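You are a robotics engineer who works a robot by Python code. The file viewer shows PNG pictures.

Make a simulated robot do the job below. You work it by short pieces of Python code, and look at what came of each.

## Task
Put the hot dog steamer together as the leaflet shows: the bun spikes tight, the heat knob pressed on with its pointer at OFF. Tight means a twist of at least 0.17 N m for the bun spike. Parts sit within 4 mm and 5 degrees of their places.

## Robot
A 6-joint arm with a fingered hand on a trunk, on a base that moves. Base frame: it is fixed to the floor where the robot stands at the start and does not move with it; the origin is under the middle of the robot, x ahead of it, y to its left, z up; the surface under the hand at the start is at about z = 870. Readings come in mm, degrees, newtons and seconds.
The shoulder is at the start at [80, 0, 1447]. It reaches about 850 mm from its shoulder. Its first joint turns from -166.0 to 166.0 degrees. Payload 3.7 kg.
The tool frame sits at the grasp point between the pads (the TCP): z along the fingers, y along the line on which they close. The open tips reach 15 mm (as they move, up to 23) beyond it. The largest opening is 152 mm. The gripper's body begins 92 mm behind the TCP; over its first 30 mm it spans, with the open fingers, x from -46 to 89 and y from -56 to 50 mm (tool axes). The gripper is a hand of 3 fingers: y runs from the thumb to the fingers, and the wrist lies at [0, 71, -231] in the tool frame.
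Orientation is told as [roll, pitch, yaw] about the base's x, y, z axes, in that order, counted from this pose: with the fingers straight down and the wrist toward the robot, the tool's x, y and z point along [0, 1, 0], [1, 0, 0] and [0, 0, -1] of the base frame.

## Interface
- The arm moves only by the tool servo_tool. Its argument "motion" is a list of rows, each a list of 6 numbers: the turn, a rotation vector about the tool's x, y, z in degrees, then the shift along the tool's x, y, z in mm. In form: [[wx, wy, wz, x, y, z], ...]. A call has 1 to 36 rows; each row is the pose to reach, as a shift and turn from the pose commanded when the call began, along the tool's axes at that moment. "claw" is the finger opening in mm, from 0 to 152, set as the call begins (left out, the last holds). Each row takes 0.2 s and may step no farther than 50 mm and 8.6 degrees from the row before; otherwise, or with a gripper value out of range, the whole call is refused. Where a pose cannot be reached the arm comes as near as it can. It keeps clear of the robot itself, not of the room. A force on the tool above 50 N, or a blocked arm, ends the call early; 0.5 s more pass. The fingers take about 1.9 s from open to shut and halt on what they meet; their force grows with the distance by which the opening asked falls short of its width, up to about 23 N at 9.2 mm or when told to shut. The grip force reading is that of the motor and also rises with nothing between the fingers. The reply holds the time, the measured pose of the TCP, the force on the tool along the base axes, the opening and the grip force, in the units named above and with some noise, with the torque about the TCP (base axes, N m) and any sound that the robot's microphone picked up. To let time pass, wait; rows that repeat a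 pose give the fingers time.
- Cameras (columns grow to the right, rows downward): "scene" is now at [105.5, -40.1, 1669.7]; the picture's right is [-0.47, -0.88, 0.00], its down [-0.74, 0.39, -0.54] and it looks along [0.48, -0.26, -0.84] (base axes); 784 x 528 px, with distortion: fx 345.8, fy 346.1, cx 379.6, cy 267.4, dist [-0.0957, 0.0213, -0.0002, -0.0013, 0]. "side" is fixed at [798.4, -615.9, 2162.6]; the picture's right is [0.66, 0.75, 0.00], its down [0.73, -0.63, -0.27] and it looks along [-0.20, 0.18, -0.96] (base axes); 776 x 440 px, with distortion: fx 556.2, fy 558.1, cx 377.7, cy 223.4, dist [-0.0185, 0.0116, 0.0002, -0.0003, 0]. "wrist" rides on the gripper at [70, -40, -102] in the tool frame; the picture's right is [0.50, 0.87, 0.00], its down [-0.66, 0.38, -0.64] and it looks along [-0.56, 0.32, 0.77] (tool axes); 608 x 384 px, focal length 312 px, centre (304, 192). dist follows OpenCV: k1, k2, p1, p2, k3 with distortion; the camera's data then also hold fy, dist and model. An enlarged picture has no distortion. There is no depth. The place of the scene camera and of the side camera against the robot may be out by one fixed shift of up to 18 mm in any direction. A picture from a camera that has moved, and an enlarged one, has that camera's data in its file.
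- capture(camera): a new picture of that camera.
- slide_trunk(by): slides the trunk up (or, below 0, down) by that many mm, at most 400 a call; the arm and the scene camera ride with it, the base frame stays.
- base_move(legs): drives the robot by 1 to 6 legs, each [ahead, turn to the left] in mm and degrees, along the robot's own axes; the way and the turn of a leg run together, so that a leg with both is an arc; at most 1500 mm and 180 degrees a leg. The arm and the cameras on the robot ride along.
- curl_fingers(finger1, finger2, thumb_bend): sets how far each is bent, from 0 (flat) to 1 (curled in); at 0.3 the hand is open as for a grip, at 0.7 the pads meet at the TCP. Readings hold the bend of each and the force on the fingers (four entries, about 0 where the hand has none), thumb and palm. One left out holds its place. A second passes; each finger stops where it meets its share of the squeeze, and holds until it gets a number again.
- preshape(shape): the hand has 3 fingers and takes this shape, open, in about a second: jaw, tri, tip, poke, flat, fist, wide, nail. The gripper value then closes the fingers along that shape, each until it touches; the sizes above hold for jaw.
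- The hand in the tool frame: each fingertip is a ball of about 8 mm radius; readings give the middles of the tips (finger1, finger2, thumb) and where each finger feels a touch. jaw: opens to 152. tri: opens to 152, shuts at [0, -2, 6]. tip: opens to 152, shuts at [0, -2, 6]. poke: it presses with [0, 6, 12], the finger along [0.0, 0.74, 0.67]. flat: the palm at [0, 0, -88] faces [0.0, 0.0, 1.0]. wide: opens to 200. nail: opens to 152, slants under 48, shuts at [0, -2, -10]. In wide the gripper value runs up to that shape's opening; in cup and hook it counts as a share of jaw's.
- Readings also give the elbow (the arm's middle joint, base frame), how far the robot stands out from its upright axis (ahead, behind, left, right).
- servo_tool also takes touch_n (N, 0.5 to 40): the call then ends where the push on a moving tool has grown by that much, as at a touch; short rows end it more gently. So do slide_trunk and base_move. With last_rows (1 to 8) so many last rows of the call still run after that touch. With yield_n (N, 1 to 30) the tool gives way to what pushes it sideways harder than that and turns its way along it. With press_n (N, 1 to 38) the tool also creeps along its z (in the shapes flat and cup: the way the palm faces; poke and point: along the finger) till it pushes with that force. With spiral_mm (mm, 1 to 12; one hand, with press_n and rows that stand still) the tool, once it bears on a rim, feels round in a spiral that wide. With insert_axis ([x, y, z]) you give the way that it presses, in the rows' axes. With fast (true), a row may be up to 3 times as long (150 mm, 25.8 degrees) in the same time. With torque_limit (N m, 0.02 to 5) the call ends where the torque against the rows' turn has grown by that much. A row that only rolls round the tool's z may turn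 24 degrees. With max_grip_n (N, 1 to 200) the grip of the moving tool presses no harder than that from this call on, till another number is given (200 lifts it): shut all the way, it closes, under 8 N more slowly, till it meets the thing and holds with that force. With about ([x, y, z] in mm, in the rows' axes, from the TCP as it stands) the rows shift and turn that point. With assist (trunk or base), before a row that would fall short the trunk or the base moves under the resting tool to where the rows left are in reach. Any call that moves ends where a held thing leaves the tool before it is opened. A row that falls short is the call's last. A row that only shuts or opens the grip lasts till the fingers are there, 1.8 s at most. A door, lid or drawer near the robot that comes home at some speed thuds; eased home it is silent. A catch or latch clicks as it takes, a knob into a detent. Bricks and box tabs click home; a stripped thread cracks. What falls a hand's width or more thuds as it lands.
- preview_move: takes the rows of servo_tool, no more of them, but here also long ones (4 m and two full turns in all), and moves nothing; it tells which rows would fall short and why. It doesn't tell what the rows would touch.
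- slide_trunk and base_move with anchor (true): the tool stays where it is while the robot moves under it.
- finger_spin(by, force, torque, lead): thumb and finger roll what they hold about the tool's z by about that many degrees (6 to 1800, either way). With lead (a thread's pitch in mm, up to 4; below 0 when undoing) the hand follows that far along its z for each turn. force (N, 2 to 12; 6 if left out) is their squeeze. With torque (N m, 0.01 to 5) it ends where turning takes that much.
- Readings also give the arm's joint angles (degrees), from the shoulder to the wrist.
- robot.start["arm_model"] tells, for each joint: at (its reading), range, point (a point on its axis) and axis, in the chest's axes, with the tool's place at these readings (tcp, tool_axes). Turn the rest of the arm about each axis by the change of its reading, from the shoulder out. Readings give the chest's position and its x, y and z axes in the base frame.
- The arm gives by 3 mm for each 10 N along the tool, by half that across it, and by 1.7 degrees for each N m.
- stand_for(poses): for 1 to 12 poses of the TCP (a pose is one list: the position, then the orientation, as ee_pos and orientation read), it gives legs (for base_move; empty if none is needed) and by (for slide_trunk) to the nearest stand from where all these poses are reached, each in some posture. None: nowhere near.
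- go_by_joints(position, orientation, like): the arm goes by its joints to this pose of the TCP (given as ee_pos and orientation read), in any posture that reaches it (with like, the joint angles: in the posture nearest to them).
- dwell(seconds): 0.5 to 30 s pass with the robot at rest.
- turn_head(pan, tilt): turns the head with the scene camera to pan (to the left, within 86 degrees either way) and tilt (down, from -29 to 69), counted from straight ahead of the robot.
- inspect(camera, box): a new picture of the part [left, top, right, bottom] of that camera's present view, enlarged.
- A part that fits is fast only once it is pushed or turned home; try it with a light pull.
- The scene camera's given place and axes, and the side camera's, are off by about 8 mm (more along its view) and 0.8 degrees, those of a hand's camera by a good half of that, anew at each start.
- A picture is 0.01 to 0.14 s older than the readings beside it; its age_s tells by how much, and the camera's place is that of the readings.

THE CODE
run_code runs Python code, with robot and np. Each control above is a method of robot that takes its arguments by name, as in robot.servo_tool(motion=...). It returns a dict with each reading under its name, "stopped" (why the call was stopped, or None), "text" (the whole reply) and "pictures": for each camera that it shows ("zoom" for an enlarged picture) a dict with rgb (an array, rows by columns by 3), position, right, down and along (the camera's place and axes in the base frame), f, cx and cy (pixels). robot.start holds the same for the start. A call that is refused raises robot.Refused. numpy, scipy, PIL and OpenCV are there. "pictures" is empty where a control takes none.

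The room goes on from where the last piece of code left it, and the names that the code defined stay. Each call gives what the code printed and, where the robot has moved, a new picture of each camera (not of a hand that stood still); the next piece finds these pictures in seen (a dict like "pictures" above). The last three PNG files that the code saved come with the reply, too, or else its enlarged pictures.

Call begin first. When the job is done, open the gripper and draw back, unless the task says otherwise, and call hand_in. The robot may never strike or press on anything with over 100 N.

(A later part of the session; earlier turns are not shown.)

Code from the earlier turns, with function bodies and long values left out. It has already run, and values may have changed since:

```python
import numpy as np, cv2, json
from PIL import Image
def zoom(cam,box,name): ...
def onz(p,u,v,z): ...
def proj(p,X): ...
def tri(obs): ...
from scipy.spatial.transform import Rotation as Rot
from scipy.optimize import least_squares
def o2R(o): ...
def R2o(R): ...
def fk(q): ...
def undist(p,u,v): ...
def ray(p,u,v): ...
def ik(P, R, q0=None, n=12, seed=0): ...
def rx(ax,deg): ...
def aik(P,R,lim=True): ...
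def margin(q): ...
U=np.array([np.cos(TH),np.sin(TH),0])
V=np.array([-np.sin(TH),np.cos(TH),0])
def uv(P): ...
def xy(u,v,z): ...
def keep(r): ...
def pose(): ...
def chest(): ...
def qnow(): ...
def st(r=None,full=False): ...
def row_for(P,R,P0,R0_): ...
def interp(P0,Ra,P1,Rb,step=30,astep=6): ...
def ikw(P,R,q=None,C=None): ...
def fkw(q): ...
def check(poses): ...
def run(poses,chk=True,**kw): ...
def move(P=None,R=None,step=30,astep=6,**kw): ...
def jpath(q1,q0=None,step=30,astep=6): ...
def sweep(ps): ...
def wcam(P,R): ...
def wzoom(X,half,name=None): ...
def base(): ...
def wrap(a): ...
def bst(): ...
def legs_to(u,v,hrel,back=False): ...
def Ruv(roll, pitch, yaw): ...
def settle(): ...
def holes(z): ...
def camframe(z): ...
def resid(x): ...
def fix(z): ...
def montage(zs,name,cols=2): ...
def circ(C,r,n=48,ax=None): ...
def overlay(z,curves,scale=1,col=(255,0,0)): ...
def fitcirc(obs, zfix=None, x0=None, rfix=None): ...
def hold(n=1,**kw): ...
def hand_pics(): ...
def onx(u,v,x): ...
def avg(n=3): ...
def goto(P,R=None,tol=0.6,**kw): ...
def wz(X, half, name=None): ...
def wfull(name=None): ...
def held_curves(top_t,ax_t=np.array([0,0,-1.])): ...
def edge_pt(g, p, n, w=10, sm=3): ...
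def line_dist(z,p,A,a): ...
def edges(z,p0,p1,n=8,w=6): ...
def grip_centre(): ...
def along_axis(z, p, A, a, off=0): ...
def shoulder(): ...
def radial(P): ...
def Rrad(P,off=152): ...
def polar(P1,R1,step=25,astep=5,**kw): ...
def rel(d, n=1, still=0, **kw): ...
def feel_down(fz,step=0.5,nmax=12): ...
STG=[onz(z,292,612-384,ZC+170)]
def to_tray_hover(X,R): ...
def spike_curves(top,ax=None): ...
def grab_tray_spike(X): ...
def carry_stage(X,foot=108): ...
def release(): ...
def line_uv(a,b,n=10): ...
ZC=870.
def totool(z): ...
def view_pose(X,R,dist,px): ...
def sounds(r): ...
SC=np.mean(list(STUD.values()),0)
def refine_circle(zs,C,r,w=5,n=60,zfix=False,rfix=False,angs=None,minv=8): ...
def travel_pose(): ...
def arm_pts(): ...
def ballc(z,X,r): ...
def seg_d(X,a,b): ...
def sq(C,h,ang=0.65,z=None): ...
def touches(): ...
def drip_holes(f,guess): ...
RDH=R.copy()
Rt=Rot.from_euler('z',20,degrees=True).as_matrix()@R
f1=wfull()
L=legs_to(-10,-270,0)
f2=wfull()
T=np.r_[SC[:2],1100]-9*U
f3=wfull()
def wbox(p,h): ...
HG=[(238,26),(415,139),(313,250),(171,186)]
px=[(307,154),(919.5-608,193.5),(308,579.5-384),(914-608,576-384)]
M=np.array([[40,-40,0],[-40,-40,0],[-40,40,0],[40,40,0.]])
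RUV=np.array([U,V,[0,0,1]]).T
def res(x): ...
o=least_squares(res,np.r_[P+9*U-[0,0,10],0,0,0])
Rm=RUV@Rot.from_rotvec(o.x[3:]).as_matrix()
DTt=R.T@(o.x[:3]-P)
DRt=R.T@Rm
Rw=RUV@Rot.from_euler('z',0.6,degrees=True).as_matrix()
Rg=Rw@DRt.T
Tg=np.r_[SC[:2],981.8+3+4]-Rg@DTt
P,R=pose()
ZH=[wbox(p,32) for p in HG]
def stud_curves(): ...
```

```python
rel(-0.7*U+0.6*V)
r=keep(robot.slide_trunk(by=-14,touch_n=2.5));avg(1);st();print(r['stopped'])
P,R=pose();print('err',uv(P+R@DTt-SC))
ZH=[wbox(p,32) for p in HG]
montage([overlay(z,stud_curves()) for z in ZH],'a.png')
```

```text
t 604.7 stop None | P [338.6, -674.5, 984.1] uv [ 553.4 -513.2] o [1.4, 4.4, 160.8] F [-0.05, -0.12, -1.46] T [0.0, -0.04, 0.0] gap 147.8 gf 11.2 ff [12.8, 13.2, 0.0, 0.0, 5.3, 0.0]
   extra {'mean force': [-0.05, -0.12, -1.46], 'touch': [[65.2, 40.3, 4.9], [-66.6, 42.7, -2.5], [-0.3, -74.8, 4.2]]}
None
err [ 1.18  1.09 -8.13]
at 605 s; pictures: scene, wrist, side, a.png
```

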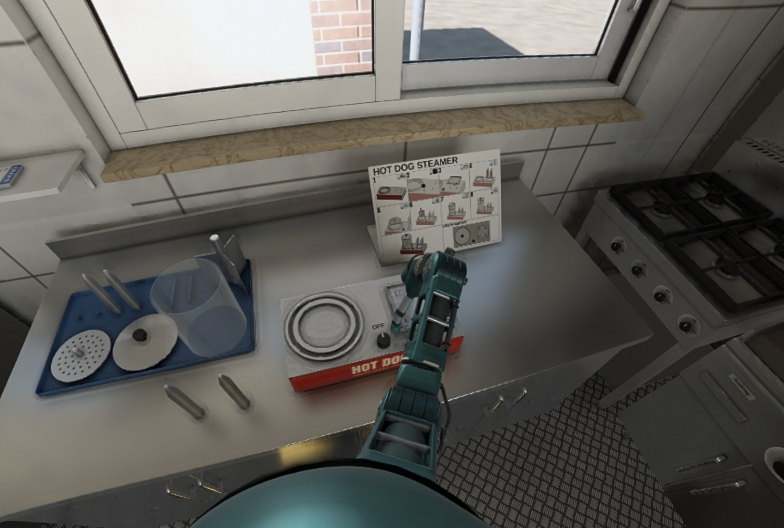

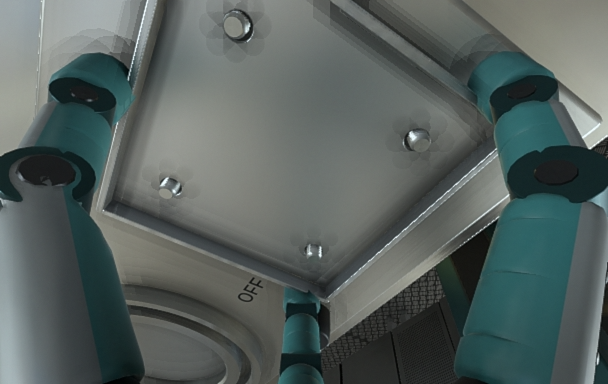

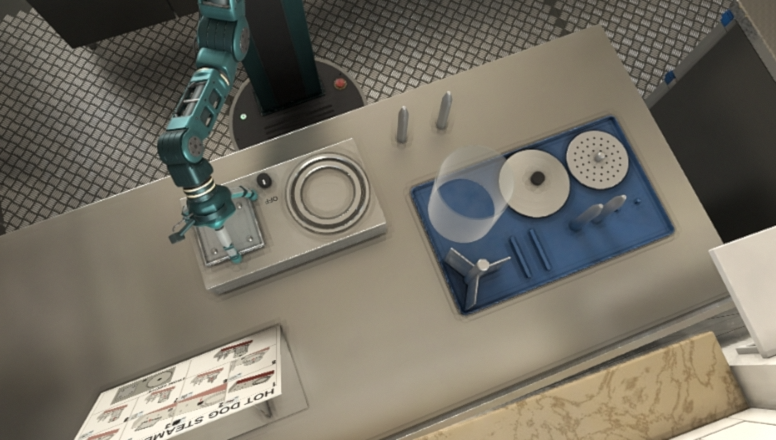

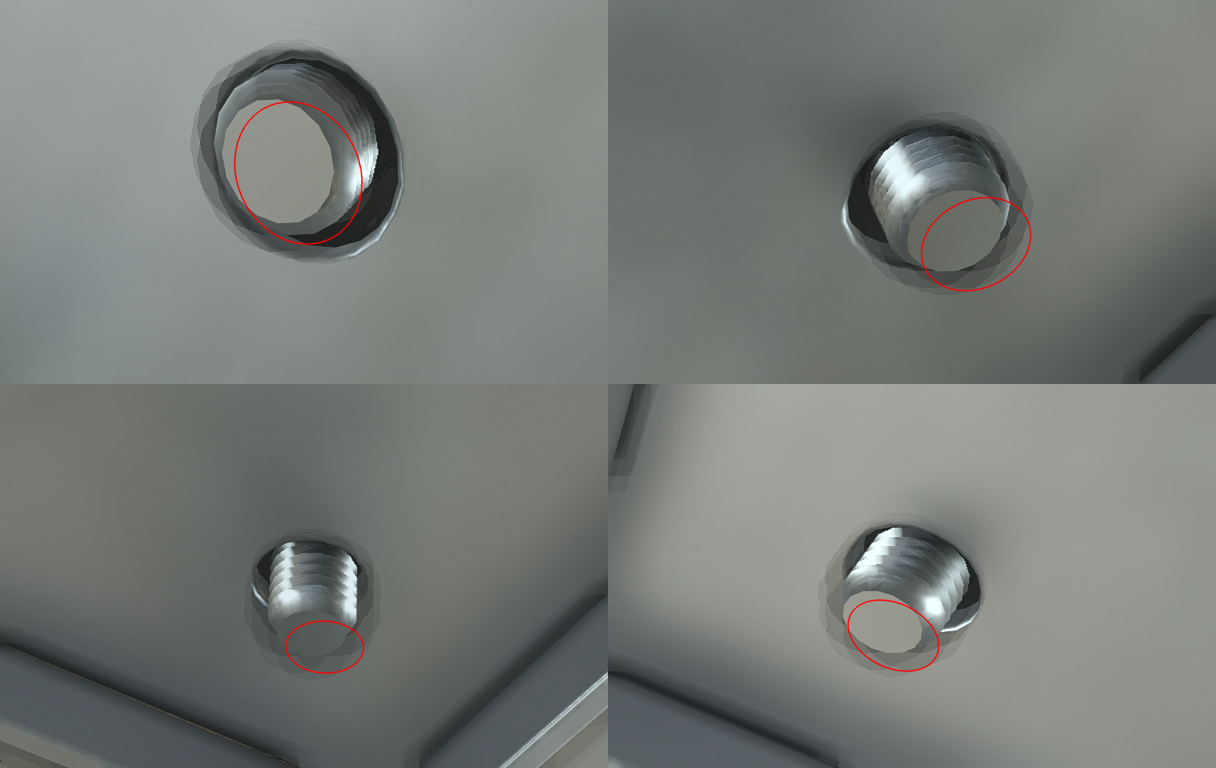

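```python
r=keep(robot.slide_trunk(by=-11,touch_n=2.5));avg(1);st();print(r['stopped'],touches())
P,R=pose();print('floor z',(P+R@DTt)[2])
r=hold(2,claw=0,max_grip_n=3);r=hold(4,claw=160);print(sounds(r));avg(1);st()
st(keep(robot.slide_trunk(by=float(1478-chest()[0][2]),touch_n=4)))
P,R=pose();st(move(P+[0,0,90],step=15));avg(2)
z=wz(np.r_[SC[:2],970],85)
Image.fromarray(overlay(z,stud_curves()+[sq(SC,65,0.6,z=975)],2)).save('a.png')
```

```text
t 606.3 stop None | P [338.7, -677.1, 982.4] uv [ 554.4 -515.6] o [1.3, 4.3, 160.8] F [-0.07, -0.25, -1.4] T [0.05, 0.01, -0.03] gap 147.9 gf 11.4 ff [12.1, 13.1, 0.0, 0.0, 5.4, 0.1]
   extra {'mean force': [-0.07, -0.25, -1.4], 'touch': [[64.7, 40.6, 4.7], [-67.5, 42.0, -1.7], [-0.2, -73.7, 4.2]]}
the force on the tool changed by as much as was asked; the commanded pose is now the measured one [array([ 515.6, -581.3,  976.1]), array([ 511. , -449.1,  979.4]), array([ 628.2, -513.8,  983.7])]
floor z 971.9310928410025
[]
t 609.5 stop None | P [336.8, -676.0, 982.0] uv [ 552.2 -515.2] o [1.3, 4.4, 160.7] F [0.15, -0.1, 0.01] T [-0.03, 0.01, -0.03] gap 158.5 gf 0.0 ff [0.0, 0.0, 0.0, 0.0, 0.0, 0.1]
   extra {'mean force': [0.15, -0.1, 0.01]}
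t 611.5 stop None | P [337.5, -675.0, 1007.0] uv [ 552.5 -514.1] o [1.3, 4.4, 160.7] F [0.0, 0.6, 0.0] T [0.01, -0.03, 0.01] gap 158.5 gf 0.1 ff [0.0, 0.0, 0.0, 0.0, 0.0, 0.1]
t 613.2 stop None | P [336.3, -675.8, 1097.7] uv [ 551.7 -515.2] o [1.3, 4.4, 160.7] F [0.5, 0.5, -0.2] T [0.02, 0.02, -0.03] gap 158.5 gf 0.0 ff [0.0, 0.1, 0.0, 0.0, 0.0, 0.1]
   extra {"joints allow a turn about the tool's z of": [20.0, -70.0]}
at 614 s; pictures: scene, wrist, side, a.png
```

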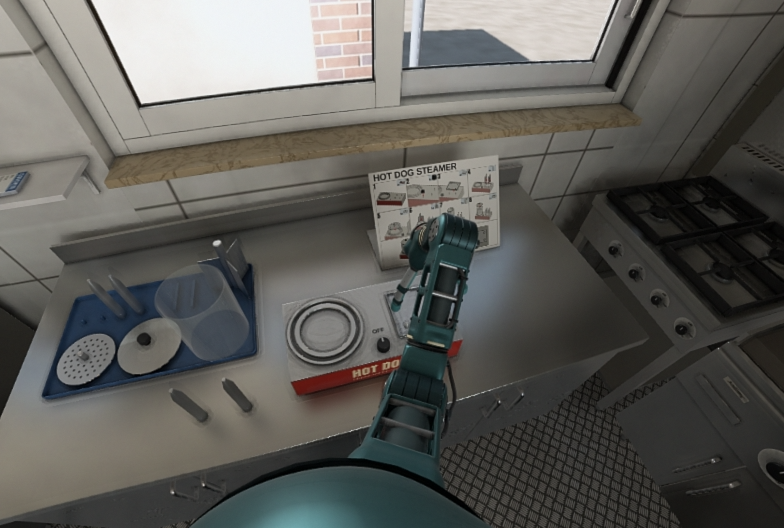

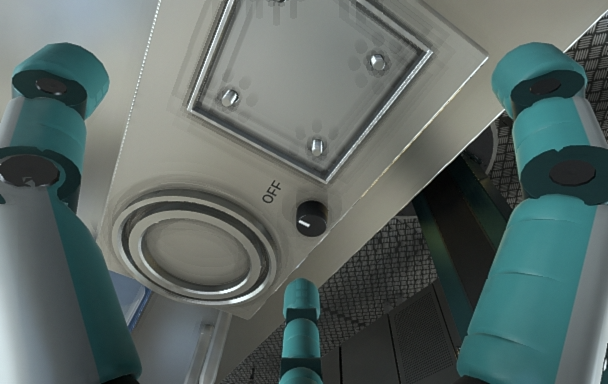

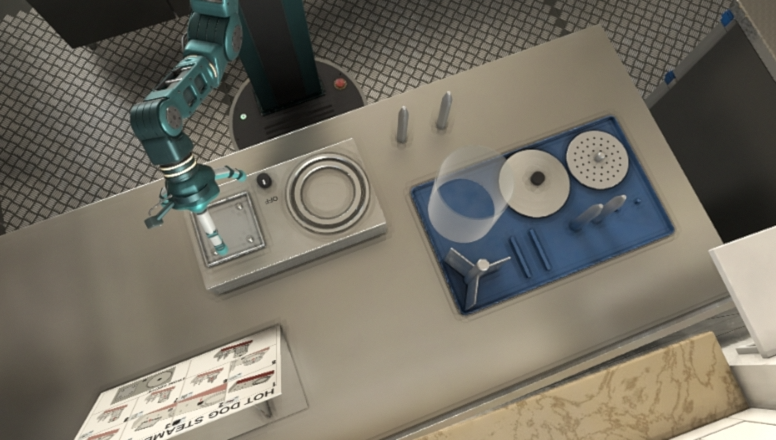

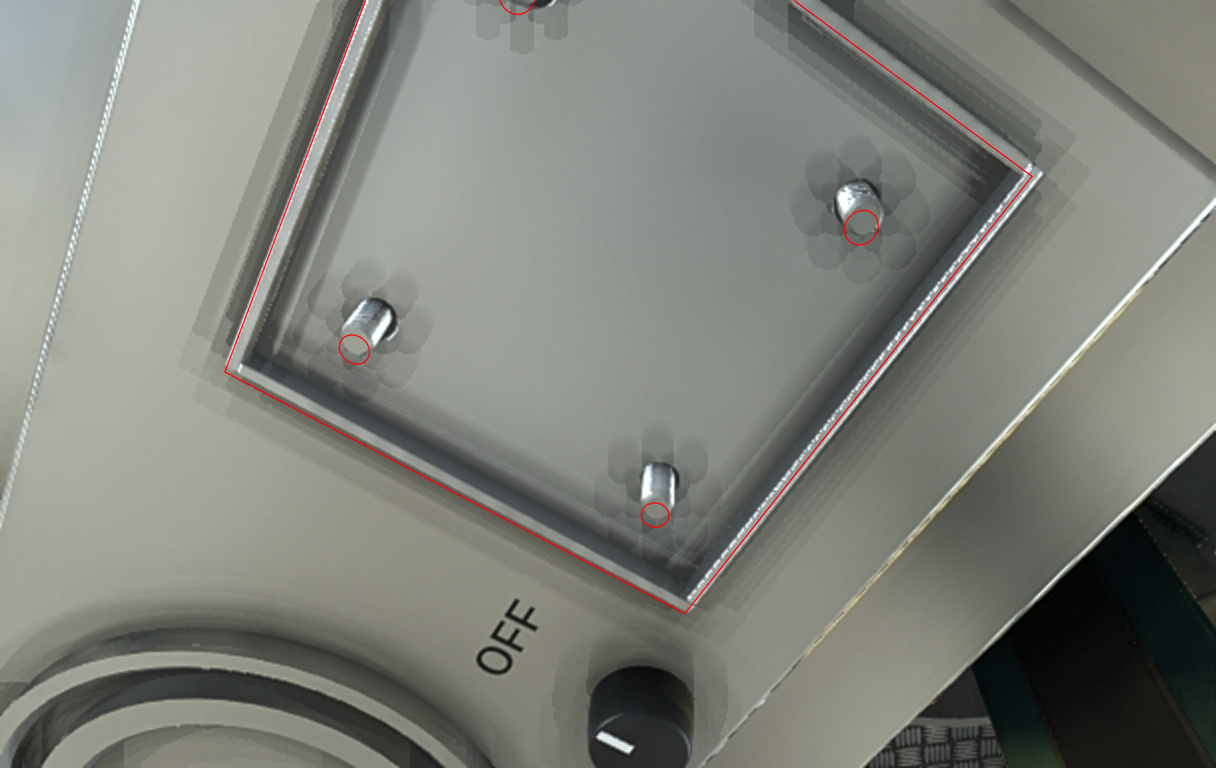

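```python
keep(robot.preshape(shape='tip'));hold(3,claw=46,max_grip_n=200)
SL=165.5
def spike_curves(top,ax=None):
    a=np.array([0,0,1.]) if ax is None else ax
    return [circ(top,3.2,ax=ax),circ(top-32*a,12,ax=ax),circ(top-SL*a,12,ax=ax)]
S1=np.r_[STG[0][:2],ZC+SL]
T=S1+[0,0,45];RB=Rrad(T,203)
st(polar(T+[0,0,10],RB))
st(goto(T,RB,tol=1))
z=wz(S1-[0,0,50],70)
Image.fromarray(overlay(z,spike_curves(S1),2)).save('a.png')
```

```text
t 622.7 stop None | P [401.7, -212.4, 1091.9] uv [450.6 -58.3] o [0.3, -0.3, -147.8] F [-0.5, -0.5, 0.4] T [0.03, 0.0, 0.0] gap 46.4 gf 0.1 ff [0.0, 0.0, 0.1, 0.1, 0.0, 0.0]
   extra {"joints allow a turn about the tool's z of": [10.0, -50.0]}
t 624.7 stop None | P [401.7, -212.5, 1080.33] uv [450.7 -58.4] o [0.1, 0.23, -147.7] F [0.11, -0.14, -0.09] T [0.013, 0.0, -0.013] gap 46.4 gf 0.0 ff [0.1, 0.1, 0.0, 0.0, 0.1, 0.0]
   extra {'mean force': [0.11, -0.14, -0.09]}
at 625 s; pictures: scene, wrist, side, a.png
```

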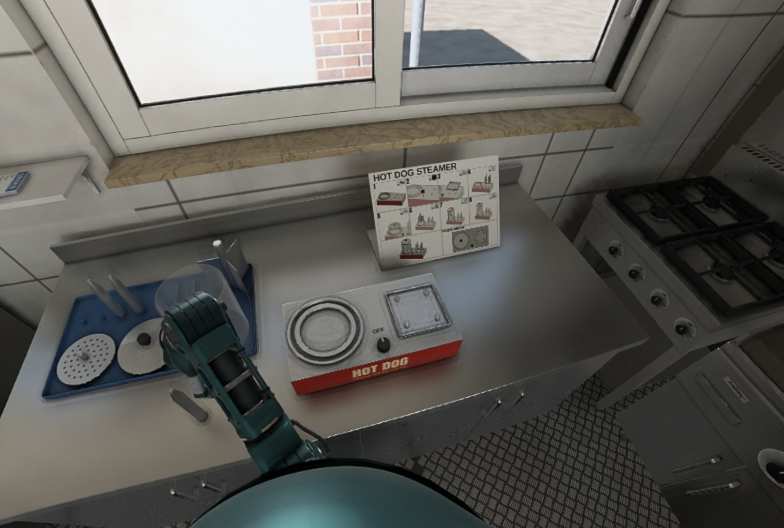

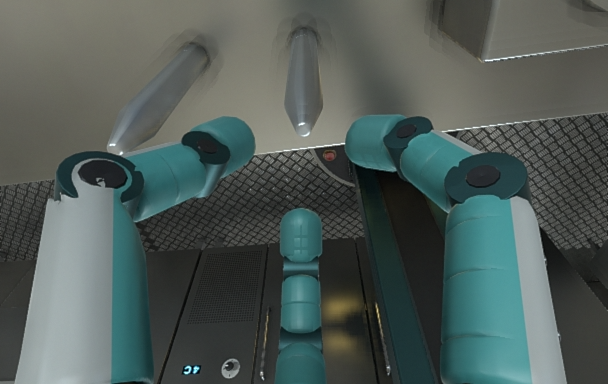

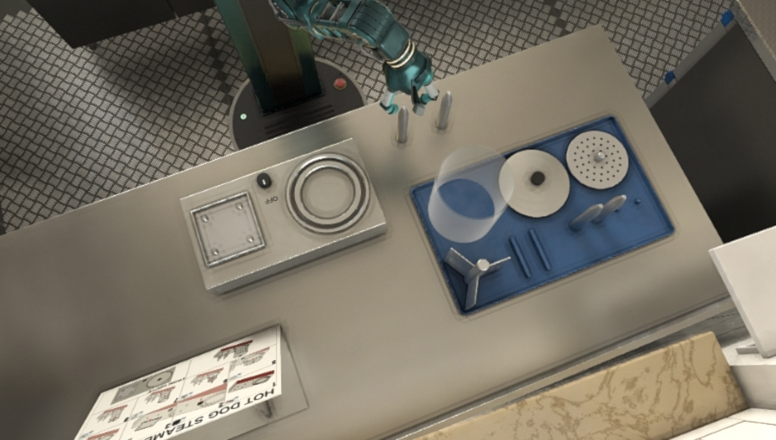

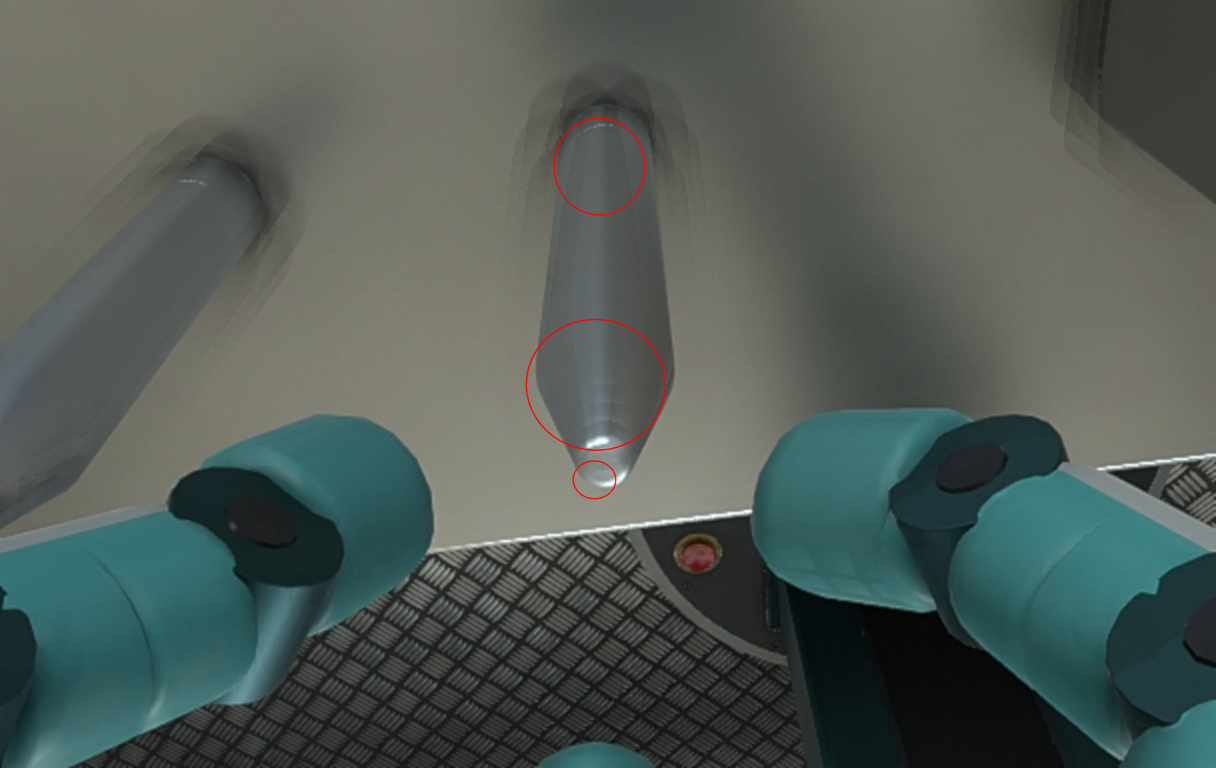

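```python
S1=onz(z,603/2,469/2,ZC+167);print(uv(S1))
P,R=pose();d=S1-P;d[2]=0;rel(d,n=2);avg(2);st()
TZ=[]
for zz in (1080,1030,975):
    if zz!=1080:
        r=keep(robot.slide_trunk(by=float(zz-pose()[0][2]),touch_n=2));avg(2);st();assert not r['stopped']
    TZ.append((wz(np.r_[S1[:2],ZC+5],26),wz(S1,13)))
montage([x for p in TZ for x in p],'a.png')
```

```text
[ 453.45  -60.64 1037.  ]
t 626.4 stop None | P [403.05, -216.8, 1080.0] uv [453.5 -61.9] o [0.0, 0.3, -147.7] F [0.15, -0.14, -0.01] T [0.0, 0.0, -0.01] gap 46.4 gf 0.0 ff [0.0, 0.0, 0.0, 0.0, 0.0, 0.0]
   extra {'mean force': [0.15, -0.14, -0.01]}
t 631.0 stop None | P [402.8, -214.9, 1029.7] uv [452.6 -60.2] o [0.0, 0.2, -147.7] F [0.11, 0.11, -0.2] T [0.01, -0.015, -0.005] gap 46.4 gf 0.0 ff [0.1, 0.0, 0.0, 0.0, 0.1, 0.1]
   extra {'mean force': [0.11, 0.11, -0.2]}
t 636.0 stop None | P [403.9, -216.2, 976.2] uv [454.  -61.1] o [0.0, 0.2, -147.7] F [-0.54, -0.12, 0.15] T [-0.02, -0.02, -0.01] gap 46.4 gf 0.0 ff [0.0, 0.1, 0.0, 0.0, 0.0, 0.0]
   extra {'mean force': [-0.54, -0.12, 0.15]}
at 636 s; pictures: scene, wrist, side, a.png
```

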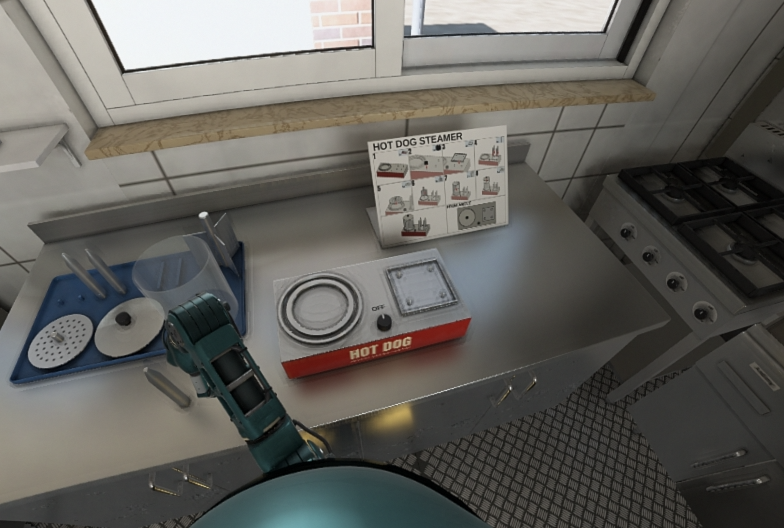

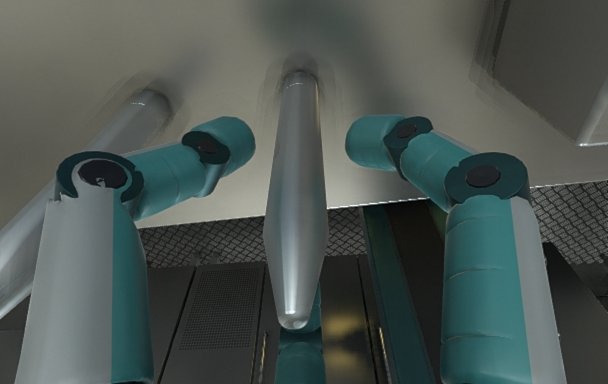

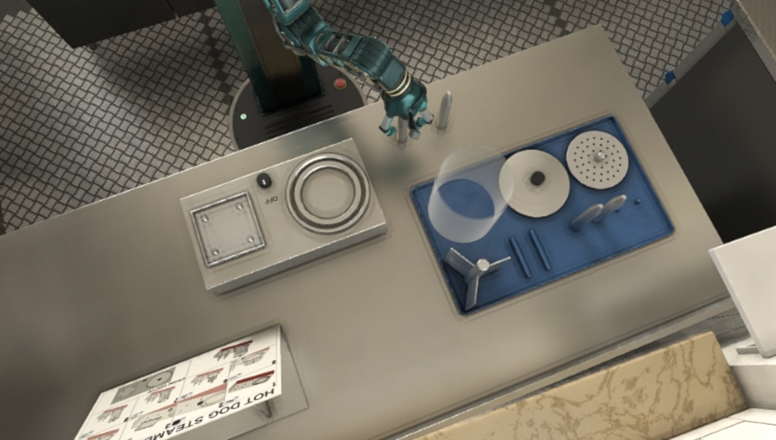

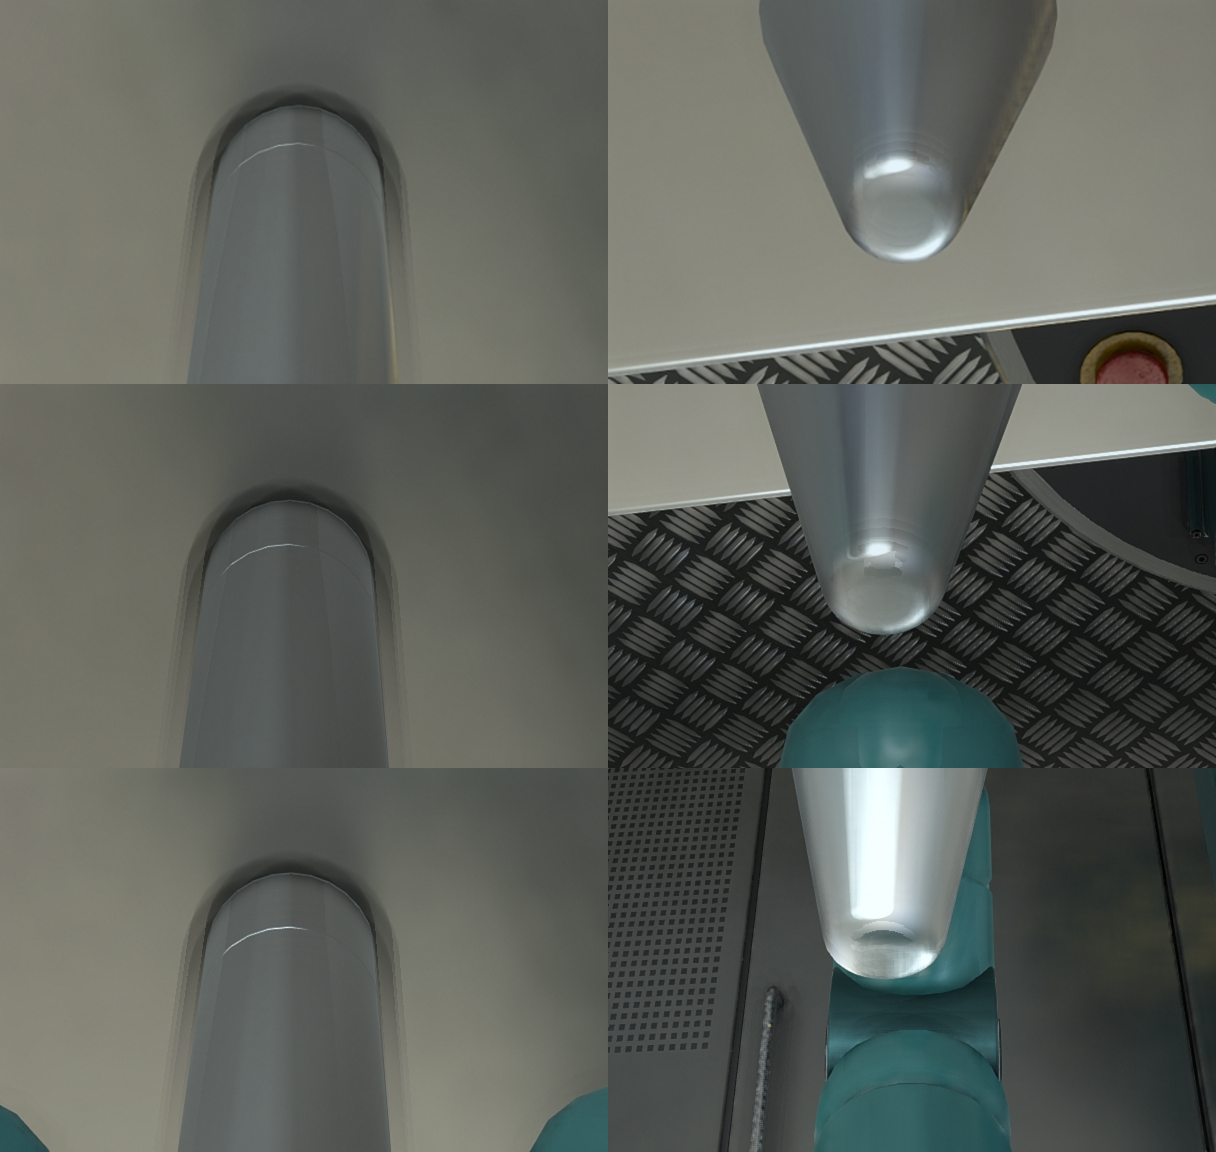

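```python
foot=[[(215,168),(243,124),(299,104),(356,124),(383,170)],[(205,565-384),(233,520-384),(289,500-384),(346,520-384),(372,565-384)],[(206,935-768),(236,890-768),(291,872-768),(348,892-768),(374,935-768)]]
tips=[(904-608,217),(883-608,604-384),(880-608,962-768)]
Ts=[]
for (zf_,zt2),fp,tp in zip(TZ,foot,tips):
    t=totool(zf_);h=zf_['P'][2]-870.2
    C,r_,e=fitcirc([(t,fp)],zfix=h,rfix=12);C2,r2,e2=fitcirc([(t,fp)],zfix=h);print(h,C,e,r2,'world',uv(zf_['P']+zf_['R']@C))
    t2=totool(zt2);t2['position']=t2['position']-[0,0,h];Ts.append((t2,*tp))
print(tri(Ts),pose()[1].T@[0,0,-1.])
```

```text
209.79999999999995 [  0.93   0.45 209.8 ] 0.21836256036006851 12.326064175500743 world [454.58 -61.96 870.2 ]
159.5 [  0.72   0.4  159.5 ] 0.14520355915660232 12.127014117842213 world [453.22 -60.54 870.2 ]
106.0 [  0.37  -0.11 106.  ] 0.13005978930155848 12.162045933897511 world [454.62 -60.9  870.2 ]
(array([   0.63,   -0.72, -166.77]), [0.4, 0.3, 0.7]) [0. 0. 1.]
at 636 s; pictures: none, as the robot has not moved
```

```python
SL=167.
hold(3,claw=0,max_grip_n=5);hold(10,claw=0,max_grip_n=200);avg(2);st()
FT=pose()[0][2]-870.2;print('foot at',FT)
r=keep(robot.slide_trunk(by=float(1478-chest()[0][2]),touch_n=8));st(r)
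SPOS={k:SC+Rw@m for k,m in zip(('BR','FR','FL','BL'),M)}
T=xy(520,-100,1140);st(move(T,Rrad(T,205),step=15))
T=SPOS['BR']+[0,0,FT+48];RB=Ruv(0,0,radial(T)+212);print(radial(T),ikw(T,RB),ikw(T-[0,0,65],RB))
st(polar(T,RB,step=18));st(goto(T,RB,tol=1))
P,R=pose()
zf_=wz(P-[0,0,FT+20],30);zt2=wz(P+[0,0,SL-FT],13)
montage([zf_,zt2],'a.png')
```

```text
t 641.4 stop None | P [403.6, -216.5, 974.3] uv [453.9 -61.4] o [0.0, 0.2, -147.7] F [0.12, -0.03, -0.16] T [-0.01, -0.005, -0.005] gap 21.1 gf 16.4 ff [12.9, 15.1, 0.0, 0.1, 15.3, 0.1]
   extra {'mean force': [0.12, -0.03, -0.16], 'touch': [[9.5, 5.1, 5.1], [-10.4, 5.2, 5.6], [0.5, -13.1, 5.7]]}
foot at 104.09999999999991
t 648.4 stop None | P [402.7, -215.7, 1075.1] uv [452.7 -61. ] o [0.0, 0.2, -147.7] F [-0.9, 0.0, -1.2] T [-0.01, 0.0, 0.02] gap 20.6 gf 22.9 ff [18.6, 21.1, 0.0, 0.0, 22.3, 0.1]
   extra {'touch': [[8.8, 4.3, 4.9], [-11.1, 5.8, 4.7], [-0.4, -13.3, 5.3]]}
t 650.5 stop None | P [452.9, -276.0, 1141.6] uv [520.9 -99.9] o [-0.3, 0.3, -154.0] F [-0.4, 0.9, -1.9] T [0.02, 0.0, 0.0] gap 20.6 gf 23.1 ff [18.6, 21.2, 0.1, 0.0, 22.3, 0.0]
   extra {'touch': [[8.6, 4.5, 5.1], [-10.9, 6.2, 5.4], [-0.2, -13.4, 5.0]], "joints allow a turn about the tool's z of": [10.0, -40.0]}
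-28.137748962495127 [ 32.45  50.74  64.52  22.44 -81.74 147.52] [ 32.45  47.63  56.58  23.47 -71.55 143.09]
t 657.1 stop None | P [367.4, -730.1, 1132.5] uv [ 599.8 -555.2] o [0.1, -0.2, 163.4] F [0.0, -1.2, -2.4] T [-0.03, -0.07, 0.01] gap 20.6 gf 22.9 ff [20.1, 21.6, 0.1, 0.0, 22.7, 0.1]
   extra {'touch': [[8.7, 4.3, 4.9], [-11.7, 6.3, 4.9], [-0.2, -13.9, 6.2]], "joints allow a turn about the tool's z of": [20.0, -50.0]}
t 659.4 stop None | P [368.93, -730.4, 1134.3] uv [ 601.4 -554.9] o [0.1, -0.2, 163.4] F [-0.19, -0.01, -1.82] T [0.003, 0.017, -0.023] gap 21.2 gf 23.7 ff [19.9, 21.6, 0.0, 0.0, 21.4, 0.0]
   extra {'mean force': [-0.19, -0.01, -1.82], 'touch': [[9.5, 5.3, 7.0], [-11.0, 3.8, 4.9], [0.2, -13.1, 5.0]]}
at 659 s; pictures: scene, wrist, side, a.png
```

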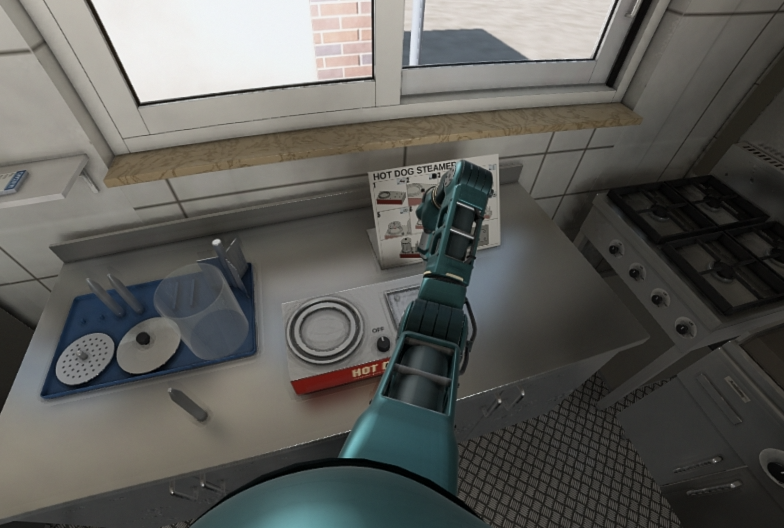

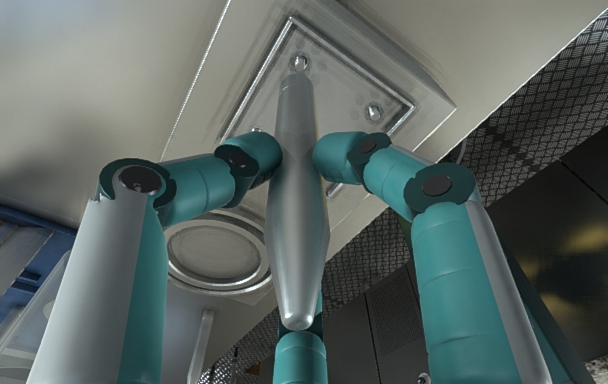

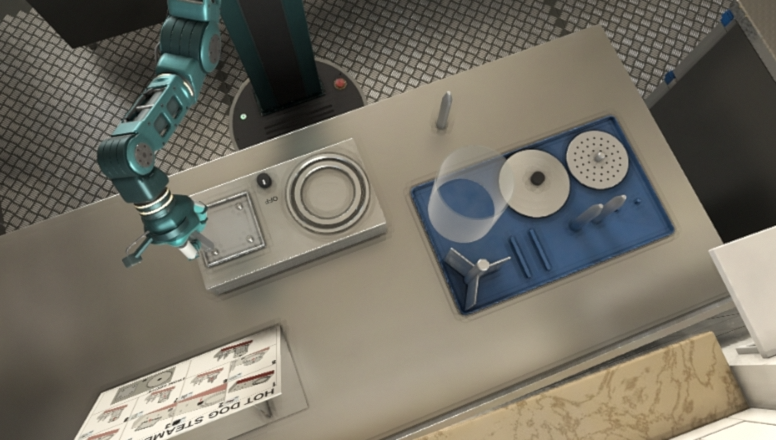

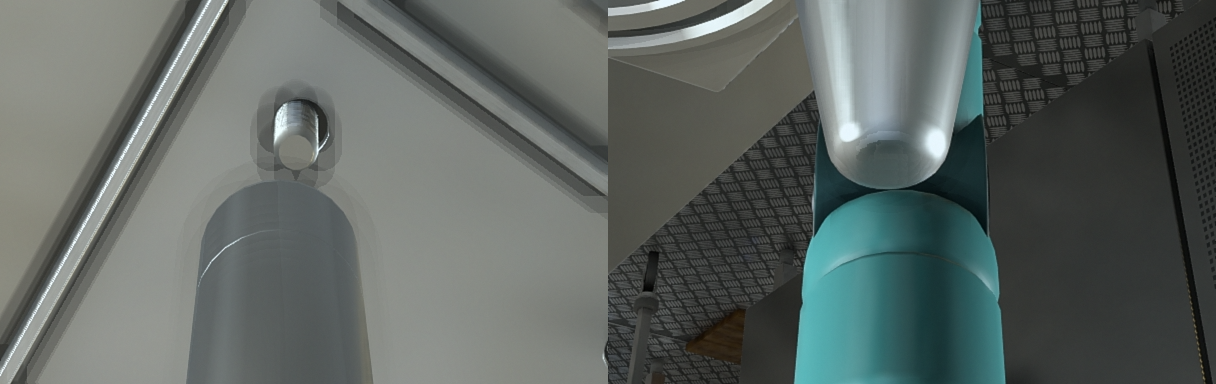

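```python
FT=105.
def foot_fit(zf_,pts=None,C0=None):
    t=totool(zf_)
    if pts is not None: C0,r_,e=fitcirc([(t,pts)],zfix=FT,rfix=12.1)
    g=cv2.GaussianBlur(t['rgb'].astype(np.float32),(0,0),0.8)
    a0=np.arctan2(*(t['position'][:2]-C0[:2])[::-1])
    for w in (9,4):
        ob=[]
        for a in a0+np.radians(np.linspace(-72,72,17)):
            e_=np.array([np.cos(a),np.sin(a),0]);p=proj(t,C0+12.1*e_);n=proj(t,C0+13*e_)-p;n/=np.linalg.norm(n)
            q,s=edge_pt(g,p,n,w,2)
            if s>5: ob.append(q)
        X=np.array([onz(t,*p,FT) for p in ob])
        o=least_squares(lambda c:np.linalg.norm(X[:,:2]-c,axis=1)-12.1,C0[:2],loss='cauchy',f_scale=0.2);C0=np.r_[o.x,FT]
    return C0,float(np.median(np.abs(o.fun))),len(ob)
def tip_fit(zt2,p,Cf):
    t=totool(zt2);o,d=ray(t,*p);gc=grip_centre()[0]
    a=(gc-Cf)/np.linalg.norm(gc-Cf);Xp=Cf+SL*a
    X=o+d*((Xp-o)@d);return X,Xp,gc
Cf,e,n=foot_fit(zf_,[(202,240),(228,198),(280,181),(330,198),(356,240)]);print(Cf,e,n)
Xt,Xp,gc=tip_fit(zt2,(889-608,168),Cf);print(Xt,Xp,gc)
P,R=pose();sw=onz(zf_,295.5,153,981.8);print('stud',uv(sw),uv(SPOS['BR']),'tool',R.T@(sw-P))
ax=R@(Xt-Cf);ax/=np.linalg.norm(ax);print('lean deg (u,v)',np.degrees(uv(ax)[:2]),'foot-stud',uv(P+R@Cf-sw))
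```

```text
[ -1.58  -1.8  105.  ] 0.07099615934360415 17
[  0.18   0.4  -60.38] [ -1.3   -0.61 -62.  ] [-1.41 -1.09  5.1 ]
stud [ 601.03 -554.98  981.8 ] [ 601.19 -554.61  981.77] tool [ -0.25  -0.2  152.5 ]
lean deg (u,v) [-0.53 -0.55] foot-stud [ 1.67  1.53 47.49]
at 659 s; pictures: none, as the robot has not moved
```

```python
def stud_px(zf_,p0):
    return p0
rel(-1.67*U-1.53*V,n=2,still=1);avg(2);P,R=pose()
zf_=wz(P-[0,0,FT+20],30);Cf,e,n=foot_fit(zf_,C0=Cf);print(Cf,e,n)
Image.fromarray(overlay(zf_,[circ(P+R@Cf,12.1),circ(np.r_[(P+R@Cf)[:2],981.8],3.2)],2)).save('a.png')
```

```text
[ -1.66  -1.75 105.  ] 0.07256545150239546 17
at 661 s; pictures: scene, wrist, side, a.png
```

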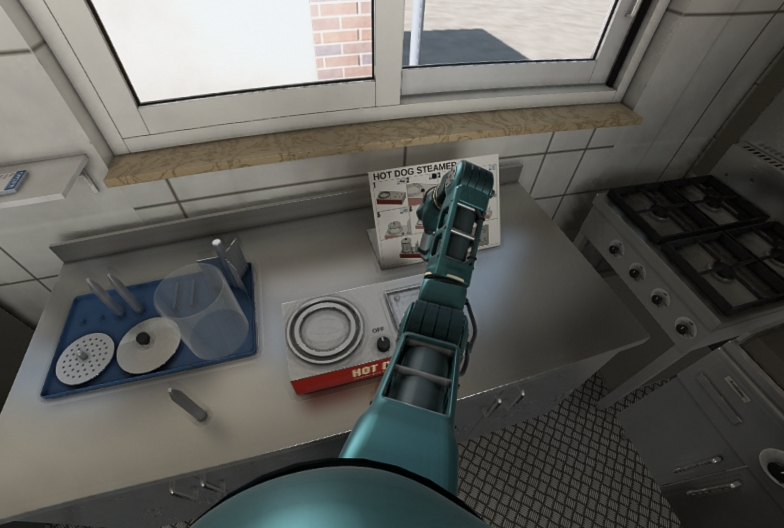

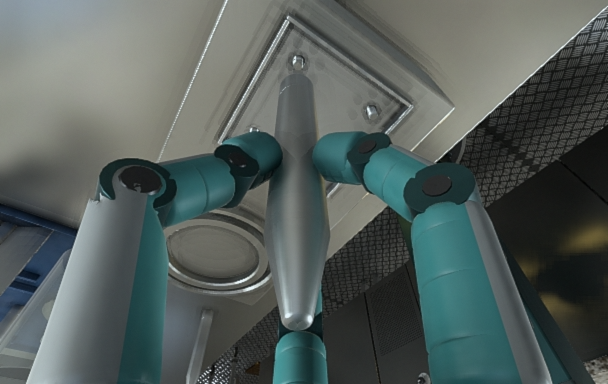

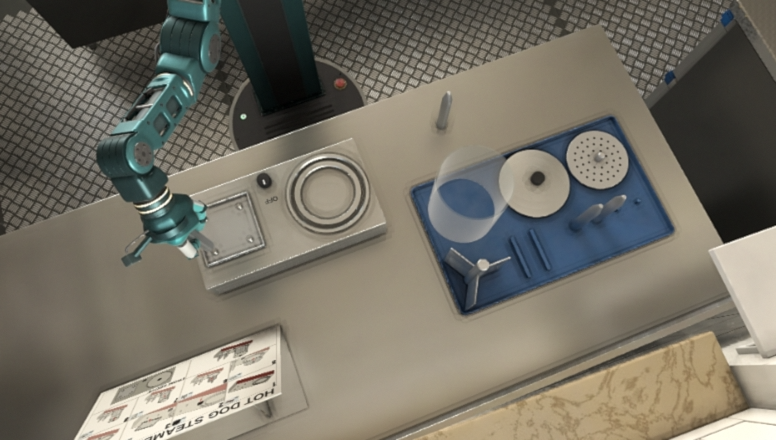

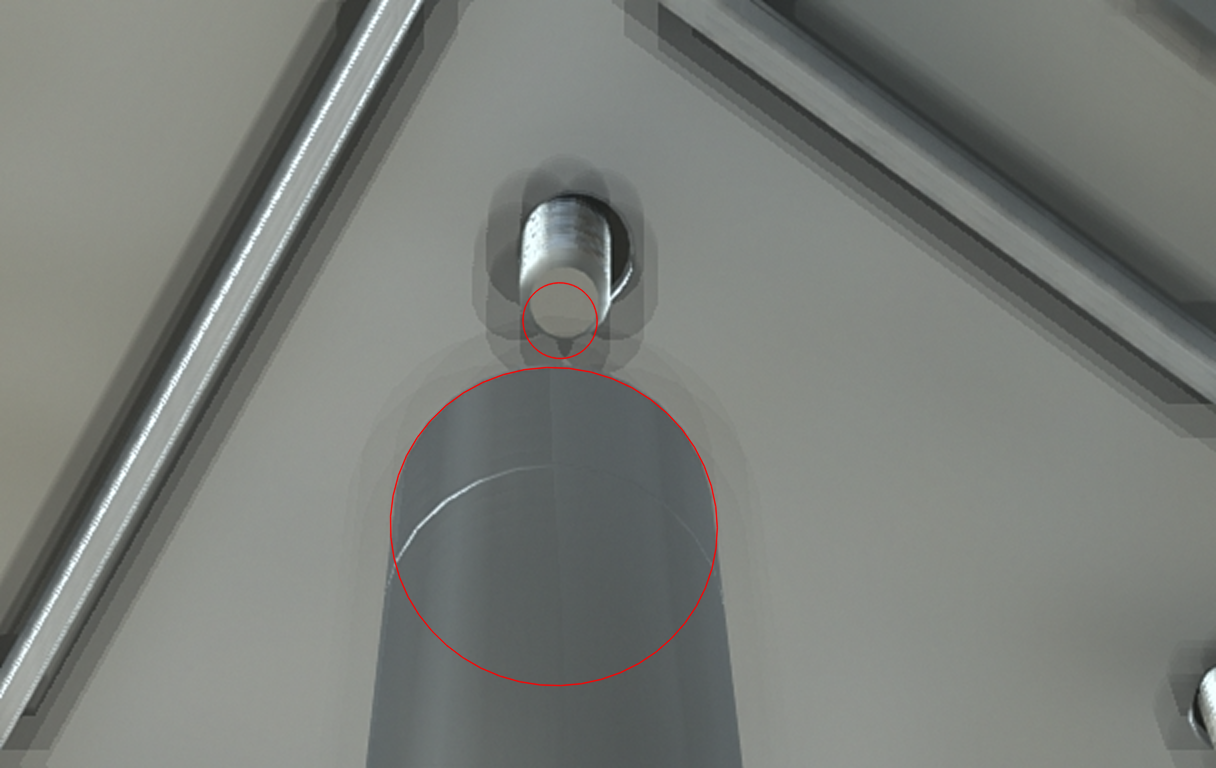

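```python
def track(z0,p0,z1,h=26):
    x,y=int(round(p0[0])),int(round(p0[1]));T=z0['rgb'][y-2*h:y+h-6,x-h:x+h]
    m=cv2.matchTemplate(z1['rgb'],T,cv2.TM_CCOEFF_NORMED);_,v,_,l=cv2.minMaxLoc(m)
    return np.array([l[0]+h+p0[0]-x,l[1]+2*h+p0[1]-y]),v
def align_stud(z0,p0,Cf,n=4,tol=0.45):
    z1,p1=z0,np.array(p0,float);hs=[]
    for i in range(n+1):
        P,R=z1['P'],z1['R'];hs.append(P[2]);t=dict(z1);t['position']=z1['position']+[0,0,np.mean(hs)-P[2]]
        e=onz(t,*p1,981.8)-(P+R@Cf);e[2]=0;print('  off',uv(e)[:2],'z',P[2])
        if np.linalg.norm(e)<tol or i==n: break
        rel(e,still=1);avg(1);P,R=pose();z1=wz(P-[0,0,FT+20],30);p1,v=track(z0,p0,z1);Cf,_,_=foot_fit(z1,C0=Cf)
        if v<0.7: print('weak match',v);break
    Image.fromarray(overlay(z1,[circ(P+R@Cf,12.1),circ(np.r_[(P+R@Cf)[:2],981.8],3.2)],1)).save('a.png')
    return Cf
Cf=align_stud(zf_,(565/2,303/2),Cf)
```

```text
off [ 0.48 -1.48] z 1132.8
  off [0.14 0.85] z 1135.0
  off [-0.05 -0.8 ] z 1135.0
  off [-0.16  0.52] z 1135.5
  off [-0.73 -0.33] z 1134.9
at 667 s; pictures: scene, wrist, side, a.png
```

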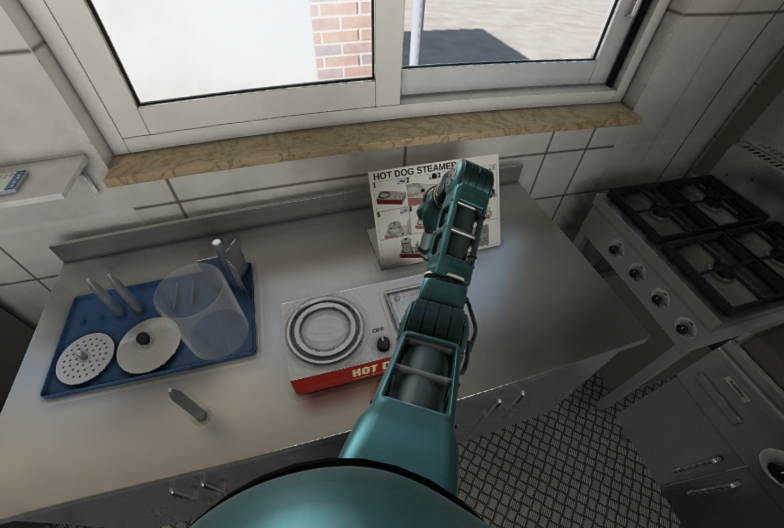

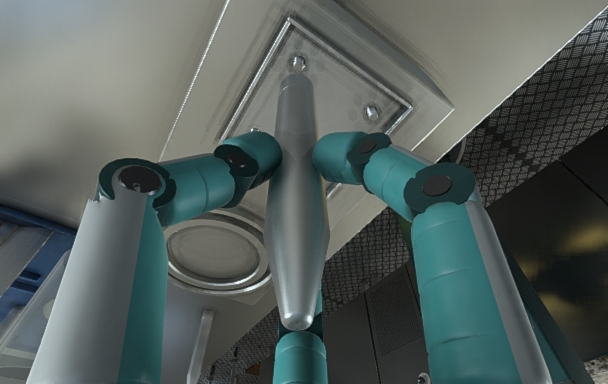

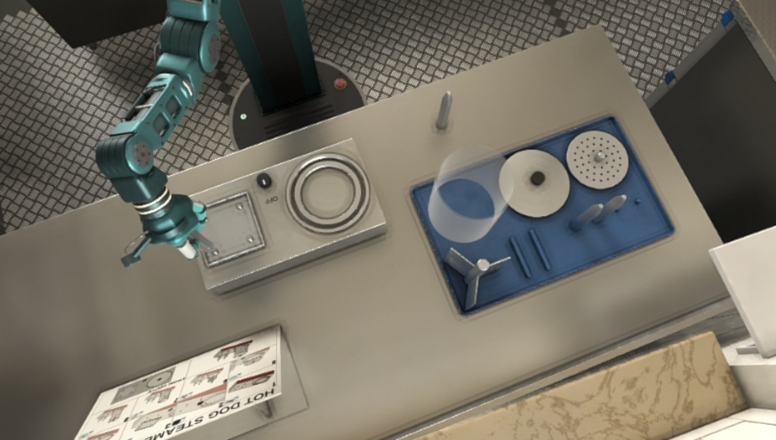

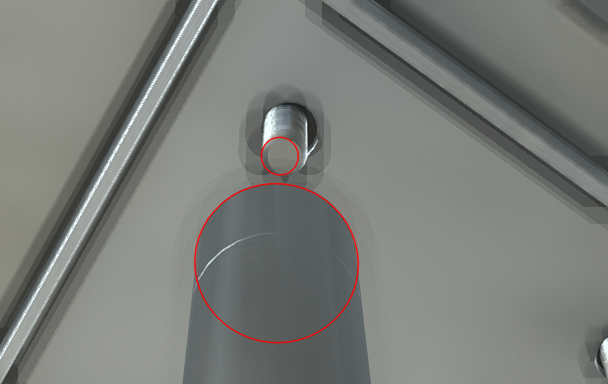

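```python
rel(-0.35*U-0.15*V)
r=keep(robot.slide_trunk(by=-43,touch_n=2.5));avg(1);st();print(r['stopped'])
def footpos(k):
    P,R=pose();return uv(P+R@Cf-SPOS[k]).round(1)
print(footpos('BR'))
r=keep(robot.slide_trunk(by=-20,touch_n=3));avg(1);st();print(r['stopped'],sounds(r));print(footpos('BR'))
```

```text
t 671.8 stop None | P [367.0, -732.0, 1091.1] uv [ 600.1 -557.1] o [0.1, -0.2, 163.4] F [-0.04, 0.01, -1.59] T [-0.01, 0.02, 0.01] gap 21.0 gf 22.8 ff [19.6, 21.0, 0.1, 0.1, 20.5, 0.0]
   extra {'mean force': [-0.04, 0.01, -1.59], 'touch': [[8.9, 4.8, 6.3], [-11.2, 5.4, 5.7], [-0.2, -13.6, 5.2]]}
None
[ 0.3 -0.9  4.3]
t 674.1 stop None | P [366.9, -731.4, 1076.0] uv [ 599.8 -556.6] o [0.2, -0.3, 163.4] F [0.84, 0.23, -1.6] T [-0.02, 0.01, -0.02] gap 21.9 gf 22.8 ff [20.2, 21.8, 0.1, 0.0, 20.4, 0.1]
   extra {'mean force': [0.84, 0.23, -1.6], 'touch': [[9.0, 5.1, 4.6], [-10.3, 4.8, 4.8], [0.5, -13.5, 4.7]]}
the force on the tool changed by as much as was asked; the commanded pose is now the measured one []
[ -0.2  -0.6 -10.8]
at 674 s; pictures: scene, wrist, side
```

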